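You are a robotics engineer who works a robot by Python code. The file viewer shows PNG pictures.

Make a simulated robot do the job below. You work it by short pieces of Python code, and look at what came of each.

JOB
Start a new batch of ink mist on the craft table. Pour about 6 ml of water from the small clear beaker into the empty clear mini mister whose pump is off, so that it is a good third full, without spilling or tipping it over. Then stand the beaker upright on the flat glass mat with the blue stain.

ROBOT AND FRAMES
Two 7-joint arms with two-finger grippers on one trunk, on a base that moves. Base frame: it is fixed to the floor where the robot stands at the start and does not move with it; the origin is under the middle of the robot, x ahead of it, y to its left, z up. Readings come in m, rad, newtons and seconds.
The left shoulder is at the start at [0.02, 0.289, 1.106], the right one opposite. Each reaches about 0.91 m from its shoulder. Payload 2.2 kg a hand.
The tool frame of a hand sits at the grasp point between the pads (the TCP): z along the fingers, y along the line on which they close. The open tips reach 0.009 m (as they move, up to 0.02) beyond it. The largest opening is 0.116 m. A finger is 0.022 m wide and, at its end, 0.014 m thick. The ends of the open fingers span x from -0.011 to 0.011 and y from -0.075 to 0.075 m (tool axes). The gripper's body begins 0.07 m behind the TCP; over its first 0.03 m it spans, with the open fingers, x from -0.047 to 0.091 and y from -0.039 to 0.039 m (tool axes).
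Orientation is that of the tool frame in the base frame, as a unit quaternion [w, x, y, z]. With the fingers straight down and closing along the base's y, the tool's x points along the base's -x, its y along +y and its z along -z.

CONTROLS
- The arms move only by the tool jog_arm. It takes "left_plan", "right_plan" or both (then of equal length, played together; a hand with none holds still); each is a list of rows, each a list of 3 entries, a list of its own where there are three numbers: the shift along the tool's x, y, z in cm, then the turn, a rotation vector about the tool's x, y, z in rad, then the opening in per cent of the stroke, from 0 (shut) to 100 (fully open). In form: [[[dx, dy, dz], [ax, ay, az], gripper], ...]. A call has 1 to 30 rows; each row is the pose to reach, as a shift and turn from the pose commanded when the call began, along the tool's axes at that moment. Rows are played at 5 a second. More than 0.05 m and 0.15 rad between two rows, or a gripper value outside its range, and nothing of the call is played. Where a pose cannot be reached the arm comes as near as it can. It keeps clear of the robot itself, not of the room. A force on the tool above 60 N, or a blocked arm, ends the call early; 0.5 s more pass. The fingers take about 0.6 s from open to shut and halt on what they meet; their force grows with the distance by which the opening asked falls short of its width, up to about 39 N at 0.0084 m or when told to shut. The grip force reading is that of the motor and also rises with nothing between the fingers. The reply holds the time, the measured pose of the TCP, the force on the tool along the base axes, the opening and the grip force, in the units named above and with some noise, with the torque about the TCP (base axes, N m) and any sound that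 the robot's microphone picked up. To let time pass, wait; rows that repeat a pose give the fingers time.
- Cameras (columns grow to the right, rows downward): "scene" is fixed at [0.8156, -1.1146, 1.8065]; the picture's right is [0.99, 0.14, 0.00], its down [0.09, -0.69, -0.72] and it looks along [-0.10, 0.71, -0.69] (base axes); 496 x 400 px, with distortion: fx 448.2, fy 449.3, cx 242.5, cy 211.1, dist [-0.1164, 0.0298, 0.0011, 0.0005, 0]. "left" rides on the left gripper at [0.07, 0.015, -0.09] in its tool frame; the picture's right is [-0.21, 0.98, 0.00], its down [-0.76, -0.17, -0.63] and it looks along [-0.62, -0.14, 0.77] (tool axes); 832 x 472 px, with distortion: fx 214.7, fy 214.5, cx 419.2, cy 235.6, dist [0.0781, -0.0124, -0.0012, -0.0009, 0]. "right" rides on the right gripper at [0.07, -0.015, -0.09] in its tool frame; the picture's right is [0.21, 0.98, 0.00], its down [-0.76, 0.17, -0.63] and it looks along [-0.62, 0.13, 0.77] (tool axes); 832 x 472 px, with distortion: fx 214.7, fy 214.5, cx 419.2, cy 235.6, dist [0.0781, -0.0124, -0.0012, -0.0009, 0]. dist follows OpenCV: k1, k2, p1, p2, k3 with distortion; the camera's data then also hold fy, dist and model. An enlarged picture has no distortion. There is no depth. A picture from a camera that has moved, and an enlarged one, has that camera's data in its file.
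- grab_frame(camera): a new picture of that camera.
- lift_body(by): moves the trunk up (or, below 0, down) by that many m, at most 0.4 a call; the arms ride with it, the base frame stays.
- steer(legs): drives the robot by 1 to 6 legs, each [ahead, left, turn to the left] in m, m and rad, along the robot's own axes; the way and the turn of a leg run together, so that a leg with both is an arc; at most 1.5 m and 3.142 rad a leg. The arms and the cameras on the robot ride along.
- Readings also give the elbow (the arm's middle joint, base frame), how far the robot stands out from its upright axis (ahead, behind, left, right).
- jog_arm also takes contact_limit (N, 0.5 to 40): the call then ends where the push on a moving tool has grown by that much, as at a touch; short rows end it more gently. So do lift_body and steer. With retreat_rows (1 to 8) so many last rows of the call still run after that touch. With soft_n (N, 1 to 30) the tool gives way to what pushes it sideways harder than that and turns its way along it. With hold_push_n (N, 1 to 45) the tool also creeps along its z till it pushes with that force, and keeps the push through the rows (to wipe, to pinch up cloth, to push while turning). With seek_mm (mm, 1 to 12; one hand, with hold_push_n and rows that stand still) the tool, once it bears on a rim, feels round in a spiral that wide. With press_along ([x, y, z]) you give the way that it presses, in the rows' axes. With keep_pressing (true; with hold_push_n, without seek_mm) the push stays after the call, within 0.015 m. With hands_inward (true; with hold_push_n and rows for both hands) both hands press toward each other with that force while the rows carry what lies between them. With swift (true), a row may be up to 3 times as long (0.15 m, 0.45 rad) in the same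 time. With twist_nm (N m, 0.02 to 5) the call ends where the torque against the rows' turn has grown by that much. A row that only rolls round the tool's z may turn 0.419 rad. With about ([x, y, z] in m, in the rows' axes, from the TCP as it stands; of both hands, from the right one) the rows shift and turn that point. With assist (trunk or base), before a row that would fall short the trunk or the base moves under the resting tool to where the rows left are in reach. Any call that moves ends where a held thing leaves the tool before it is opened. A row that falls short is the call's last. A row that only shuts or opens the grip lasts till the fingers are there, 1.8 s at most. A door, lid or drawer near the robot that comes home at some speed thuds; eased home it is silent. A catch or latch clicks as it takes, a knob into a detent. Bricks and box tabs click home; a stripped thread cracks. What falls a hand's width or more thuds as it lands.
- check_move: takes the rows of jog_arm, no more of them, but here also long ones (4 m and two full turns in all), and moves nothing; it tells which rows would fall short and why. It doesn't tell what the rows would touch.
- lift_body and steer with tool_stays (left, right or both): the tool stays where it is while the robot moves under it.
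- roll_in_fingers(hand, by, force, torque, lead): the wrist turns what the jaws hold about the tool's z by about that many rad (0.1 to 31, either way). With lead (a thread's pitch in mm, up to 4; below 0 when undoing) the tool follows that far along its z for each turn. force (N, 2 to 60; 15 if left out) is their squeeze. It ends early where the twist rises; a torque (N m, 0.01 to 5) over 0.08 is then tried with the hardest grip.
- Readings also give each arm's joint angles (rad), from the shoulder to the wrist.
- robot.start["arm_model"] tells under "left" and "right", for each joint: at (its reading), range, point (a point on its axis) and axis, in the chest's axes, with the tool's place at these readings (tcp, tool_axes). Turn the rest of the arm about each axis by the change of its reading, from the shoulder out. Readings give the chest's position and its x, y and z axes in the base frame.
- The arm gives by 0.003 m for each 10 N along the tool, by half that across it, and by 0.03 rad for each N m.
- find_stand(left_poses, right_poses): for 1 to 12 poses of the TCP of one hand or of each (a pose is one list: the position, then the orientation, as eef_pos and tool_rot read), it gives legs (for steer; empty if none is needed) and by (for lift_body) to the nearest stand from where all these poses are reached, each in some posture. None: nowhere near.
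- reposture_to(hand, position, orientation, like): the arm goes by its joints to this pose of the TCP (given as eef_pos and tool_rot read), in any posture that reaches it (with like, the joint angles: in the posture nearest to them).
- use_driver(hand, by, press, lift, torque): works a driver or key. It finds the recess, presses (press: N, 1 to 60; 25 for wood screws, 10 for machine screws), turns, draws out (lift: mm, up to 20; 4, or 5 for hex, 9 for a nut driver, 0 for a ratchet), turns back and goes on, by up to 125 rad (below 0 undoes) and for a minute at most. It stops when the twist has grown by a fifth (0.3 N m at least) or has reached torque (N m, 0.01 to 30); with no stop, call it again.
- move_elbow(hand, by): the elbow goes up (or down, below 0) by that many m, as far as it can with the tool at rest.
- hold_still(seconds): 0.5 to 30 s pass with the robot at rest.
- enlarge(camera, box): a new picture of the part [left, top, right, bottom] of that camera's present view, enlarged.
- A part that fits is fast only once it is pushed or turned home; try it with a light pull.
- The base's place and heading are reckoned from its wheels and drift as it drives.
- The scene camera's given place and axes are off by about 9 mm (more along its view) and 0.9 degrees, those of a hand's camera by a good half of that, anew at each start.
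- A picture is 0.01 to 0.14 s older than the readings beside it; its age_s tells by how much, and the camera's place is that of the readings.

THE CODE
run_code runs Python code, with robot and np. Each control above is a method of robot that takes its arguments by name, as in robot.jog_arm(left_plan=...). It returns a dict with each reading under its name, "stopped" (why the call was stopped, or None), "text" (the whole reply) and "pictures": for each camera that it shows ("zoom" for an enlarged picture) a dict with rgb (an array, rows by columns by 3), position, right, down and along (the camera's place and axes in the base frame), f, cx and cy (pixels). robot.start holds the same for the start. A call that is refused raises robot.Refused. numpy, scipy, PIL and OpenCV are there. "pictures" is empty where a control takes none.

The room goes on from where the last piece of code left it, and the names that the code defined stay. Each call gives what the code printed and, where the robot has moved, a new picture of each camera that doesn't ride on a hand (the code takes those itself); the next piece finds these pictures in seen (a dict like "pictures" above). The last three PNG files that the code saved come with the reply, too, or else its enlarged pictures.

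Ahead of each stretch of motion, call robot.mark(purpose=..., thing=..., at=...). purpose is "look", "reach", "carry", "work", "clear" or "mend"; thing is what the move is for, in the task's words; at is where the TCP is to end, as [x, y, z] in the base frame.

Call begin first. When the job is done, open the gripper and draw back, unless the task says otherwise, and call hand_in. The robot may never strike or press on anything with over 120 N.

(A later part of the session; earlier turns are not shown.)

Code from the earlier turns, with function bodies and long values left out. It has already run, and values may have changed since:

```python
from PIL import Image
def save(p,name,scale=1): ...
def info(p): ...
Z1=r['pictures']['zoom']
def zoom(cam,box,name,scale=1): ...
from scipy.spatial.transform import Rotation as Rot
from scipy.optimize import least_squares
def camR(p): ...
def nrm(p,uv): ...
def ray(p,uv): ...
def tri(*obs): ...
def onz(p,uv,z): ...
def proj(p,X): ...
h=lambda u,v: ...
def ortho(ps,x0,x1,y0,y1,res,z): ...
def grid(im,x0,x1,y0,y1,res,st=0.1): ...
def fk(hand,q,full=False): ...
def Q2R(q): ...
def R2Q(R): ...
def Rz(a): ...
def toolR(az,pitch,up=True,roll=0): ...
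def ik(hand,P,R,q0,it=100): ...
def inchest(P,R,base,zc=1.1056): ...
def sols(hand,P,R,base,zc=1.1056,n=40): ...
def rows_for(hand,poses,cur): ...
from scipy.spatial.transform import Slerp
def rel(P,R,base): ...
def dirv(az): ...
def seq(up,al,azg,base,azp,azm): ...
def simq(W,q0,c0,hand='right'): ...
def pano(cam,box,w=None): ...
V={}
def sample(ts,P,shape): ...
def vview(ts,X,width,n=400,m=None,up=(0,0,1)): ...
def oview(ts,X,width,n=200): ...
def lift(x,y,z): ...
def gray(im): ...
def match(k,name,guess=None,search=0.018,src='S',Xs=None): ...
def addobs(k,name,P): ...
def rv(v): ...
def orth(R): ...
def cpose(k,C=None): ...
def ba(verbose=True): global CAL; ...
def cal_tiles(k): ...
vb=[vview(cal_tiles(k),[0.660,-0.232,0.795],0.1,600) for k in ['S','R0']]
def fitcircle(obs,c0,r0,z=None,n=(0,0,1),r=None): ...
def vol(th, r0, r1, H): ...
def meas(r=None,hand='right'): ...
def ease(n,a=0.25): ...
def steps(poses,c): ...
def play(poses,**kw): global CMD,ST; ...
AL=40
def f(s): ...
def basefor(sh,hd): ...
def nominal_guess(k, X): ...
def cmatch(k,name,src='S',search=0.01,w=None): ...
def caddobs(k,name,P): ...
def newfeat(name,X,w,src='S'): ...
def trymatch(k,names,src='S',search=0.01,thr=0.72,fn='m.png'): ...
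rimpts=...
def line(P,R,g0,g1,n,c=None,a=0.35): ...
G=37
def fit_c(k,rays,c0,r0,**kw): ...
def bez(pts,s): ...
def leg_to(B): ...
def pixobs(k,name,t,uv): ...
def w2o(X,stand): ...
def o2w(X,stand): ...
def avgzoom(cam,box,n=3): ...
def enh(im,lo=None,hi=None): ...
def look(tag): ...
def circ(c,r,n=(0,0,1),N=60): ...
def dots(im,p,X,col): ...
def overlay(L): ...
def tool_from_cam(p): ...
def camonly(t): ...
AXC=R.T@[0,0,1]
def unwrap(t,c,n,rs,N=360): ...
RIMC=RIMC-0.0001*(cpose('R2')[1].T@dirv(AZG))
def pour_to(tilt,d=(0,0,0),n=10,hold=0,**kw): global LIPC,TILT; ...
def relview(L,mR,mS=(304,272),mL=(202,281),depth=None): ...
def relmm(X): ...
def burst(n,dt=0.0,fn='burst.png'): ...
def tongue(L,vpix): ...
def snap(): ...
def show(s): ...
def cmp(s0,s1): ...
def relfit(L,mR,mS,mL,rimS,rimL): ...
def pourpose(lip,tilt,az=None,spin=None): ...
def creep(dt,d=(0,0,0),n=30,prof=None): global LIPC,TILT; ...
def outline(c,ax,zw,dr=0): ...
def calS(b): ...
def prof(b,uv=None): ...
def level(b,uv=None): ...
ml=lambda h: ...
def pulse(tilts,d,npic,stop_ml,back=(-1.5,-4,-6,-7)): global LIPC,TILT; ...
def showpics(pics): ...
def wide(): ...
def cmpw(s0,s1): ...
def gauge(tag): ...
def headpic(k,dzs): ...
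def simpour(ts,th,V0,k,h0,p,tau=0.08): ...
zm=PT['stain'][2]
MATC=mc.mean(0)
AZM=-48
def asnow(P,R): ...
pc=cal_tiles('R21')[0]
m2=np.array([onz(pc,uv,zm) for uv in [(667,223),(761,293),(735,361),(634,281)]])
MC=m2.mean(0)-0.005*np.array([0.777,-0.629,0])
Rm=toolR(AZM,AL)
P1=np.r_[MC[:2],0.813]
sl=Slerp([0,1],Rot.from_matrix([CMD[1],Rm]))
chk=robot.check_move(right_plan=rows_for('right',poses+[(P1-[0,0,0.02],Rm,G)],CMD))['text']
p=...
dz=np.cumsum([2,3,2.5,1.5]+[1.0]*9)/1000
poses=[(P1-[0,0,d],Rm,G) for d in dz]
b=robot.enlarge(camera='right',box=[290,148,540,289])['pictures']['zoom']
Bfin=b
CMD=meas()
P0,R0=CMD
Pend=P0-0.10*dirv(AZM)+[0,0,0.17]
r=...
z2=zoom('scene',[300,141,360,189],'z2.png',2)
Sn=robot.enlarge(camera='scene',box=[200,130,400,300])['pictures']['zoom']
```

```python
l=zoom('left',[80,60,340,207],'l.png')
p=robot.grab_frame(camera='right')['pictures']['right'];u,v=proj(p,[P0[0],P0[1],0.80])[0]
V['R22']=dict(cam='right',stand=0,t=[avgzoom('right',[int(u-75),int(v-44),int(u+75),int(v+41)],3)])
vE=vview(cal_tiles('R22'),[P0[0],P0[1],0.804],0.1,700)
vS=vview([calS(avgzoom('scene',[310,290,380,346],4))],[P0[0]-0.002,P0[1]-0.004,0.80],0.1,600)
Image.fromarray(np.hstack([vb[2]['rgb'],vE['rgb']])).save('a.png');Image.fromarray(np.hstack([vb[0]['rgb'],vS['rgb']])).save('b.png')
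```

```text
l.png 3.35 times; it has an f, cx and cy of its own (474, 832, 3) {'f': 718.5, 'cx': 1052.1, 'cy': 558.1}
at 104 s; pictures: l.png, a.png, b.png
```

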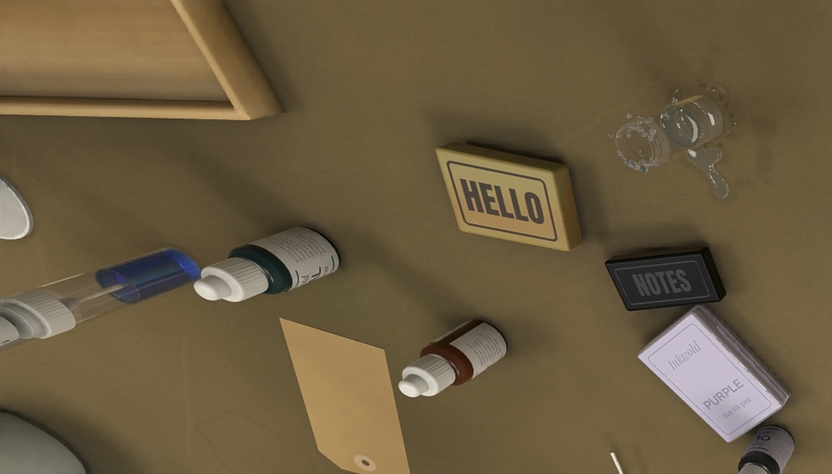

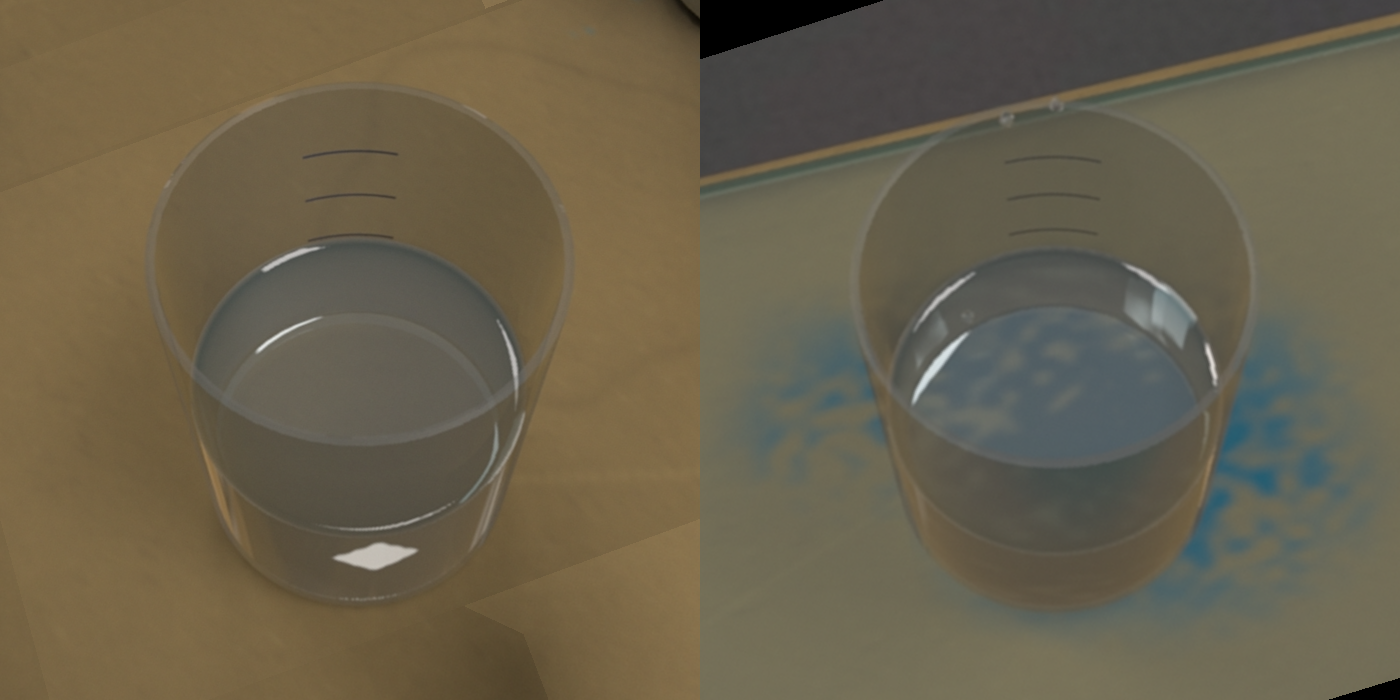

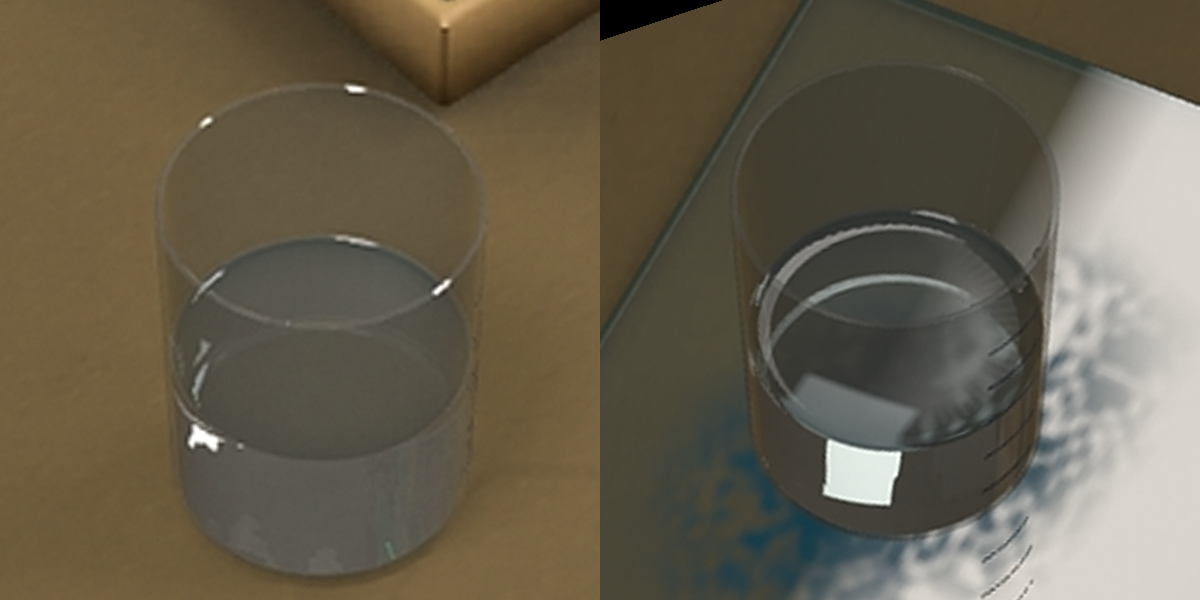

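```python
def lev(v,rim,wat):
    c=fitcircle([(v,rim)],onz(v,np.mean(rim,0),0.827),.027,r=0.0272)[0][:3]
    def res(x):
        return [1000*(np.linalg.norm(onz(v,uv,c[2]-x[0])[:2]-c[:2])-x[1]) for uv in wat]
    s=least_squares(res,[0.036,0.025],x_scale=1e-3);return s.x*1000,np.round(s.fun,2)
print('before',lev(vb[0],rimpts['S'][1],[(175,347),(470,347),(322,237),(322,459)]),lev(vb[2],rimpts['R1'][1],[(193,385),(525,385),(358,238),(358,536)]))
print('after',lev(vS,[(131,196),(461,196),(296,63),(296,329)],[(150,330),(443,330),(296,210),(296,450)]),lev(vE,[(151,283),(558,283),(354,99),(354,469)],[(187,400),(521,400),(354,247),(354,555)]))
```

```text
before (array([35.4816, 24.7732]), array([-0.2 ,  0.11,  0.04,  0.04])) (array([35.0643, 24.8758]), array([-0.2 , -0.04,  0.11,  0.13]))
after (array([38.994 , 24.8286]), array([-0.03,  0.11, -0.04, -0.04])) (array([40.033, 25.001]), array([-0.04, -0.04,  0.04,  0.04]))
at 104 s; pictures: none, as the robot has not moved
```

Request:
hand_in()

```text
Handed in.
```

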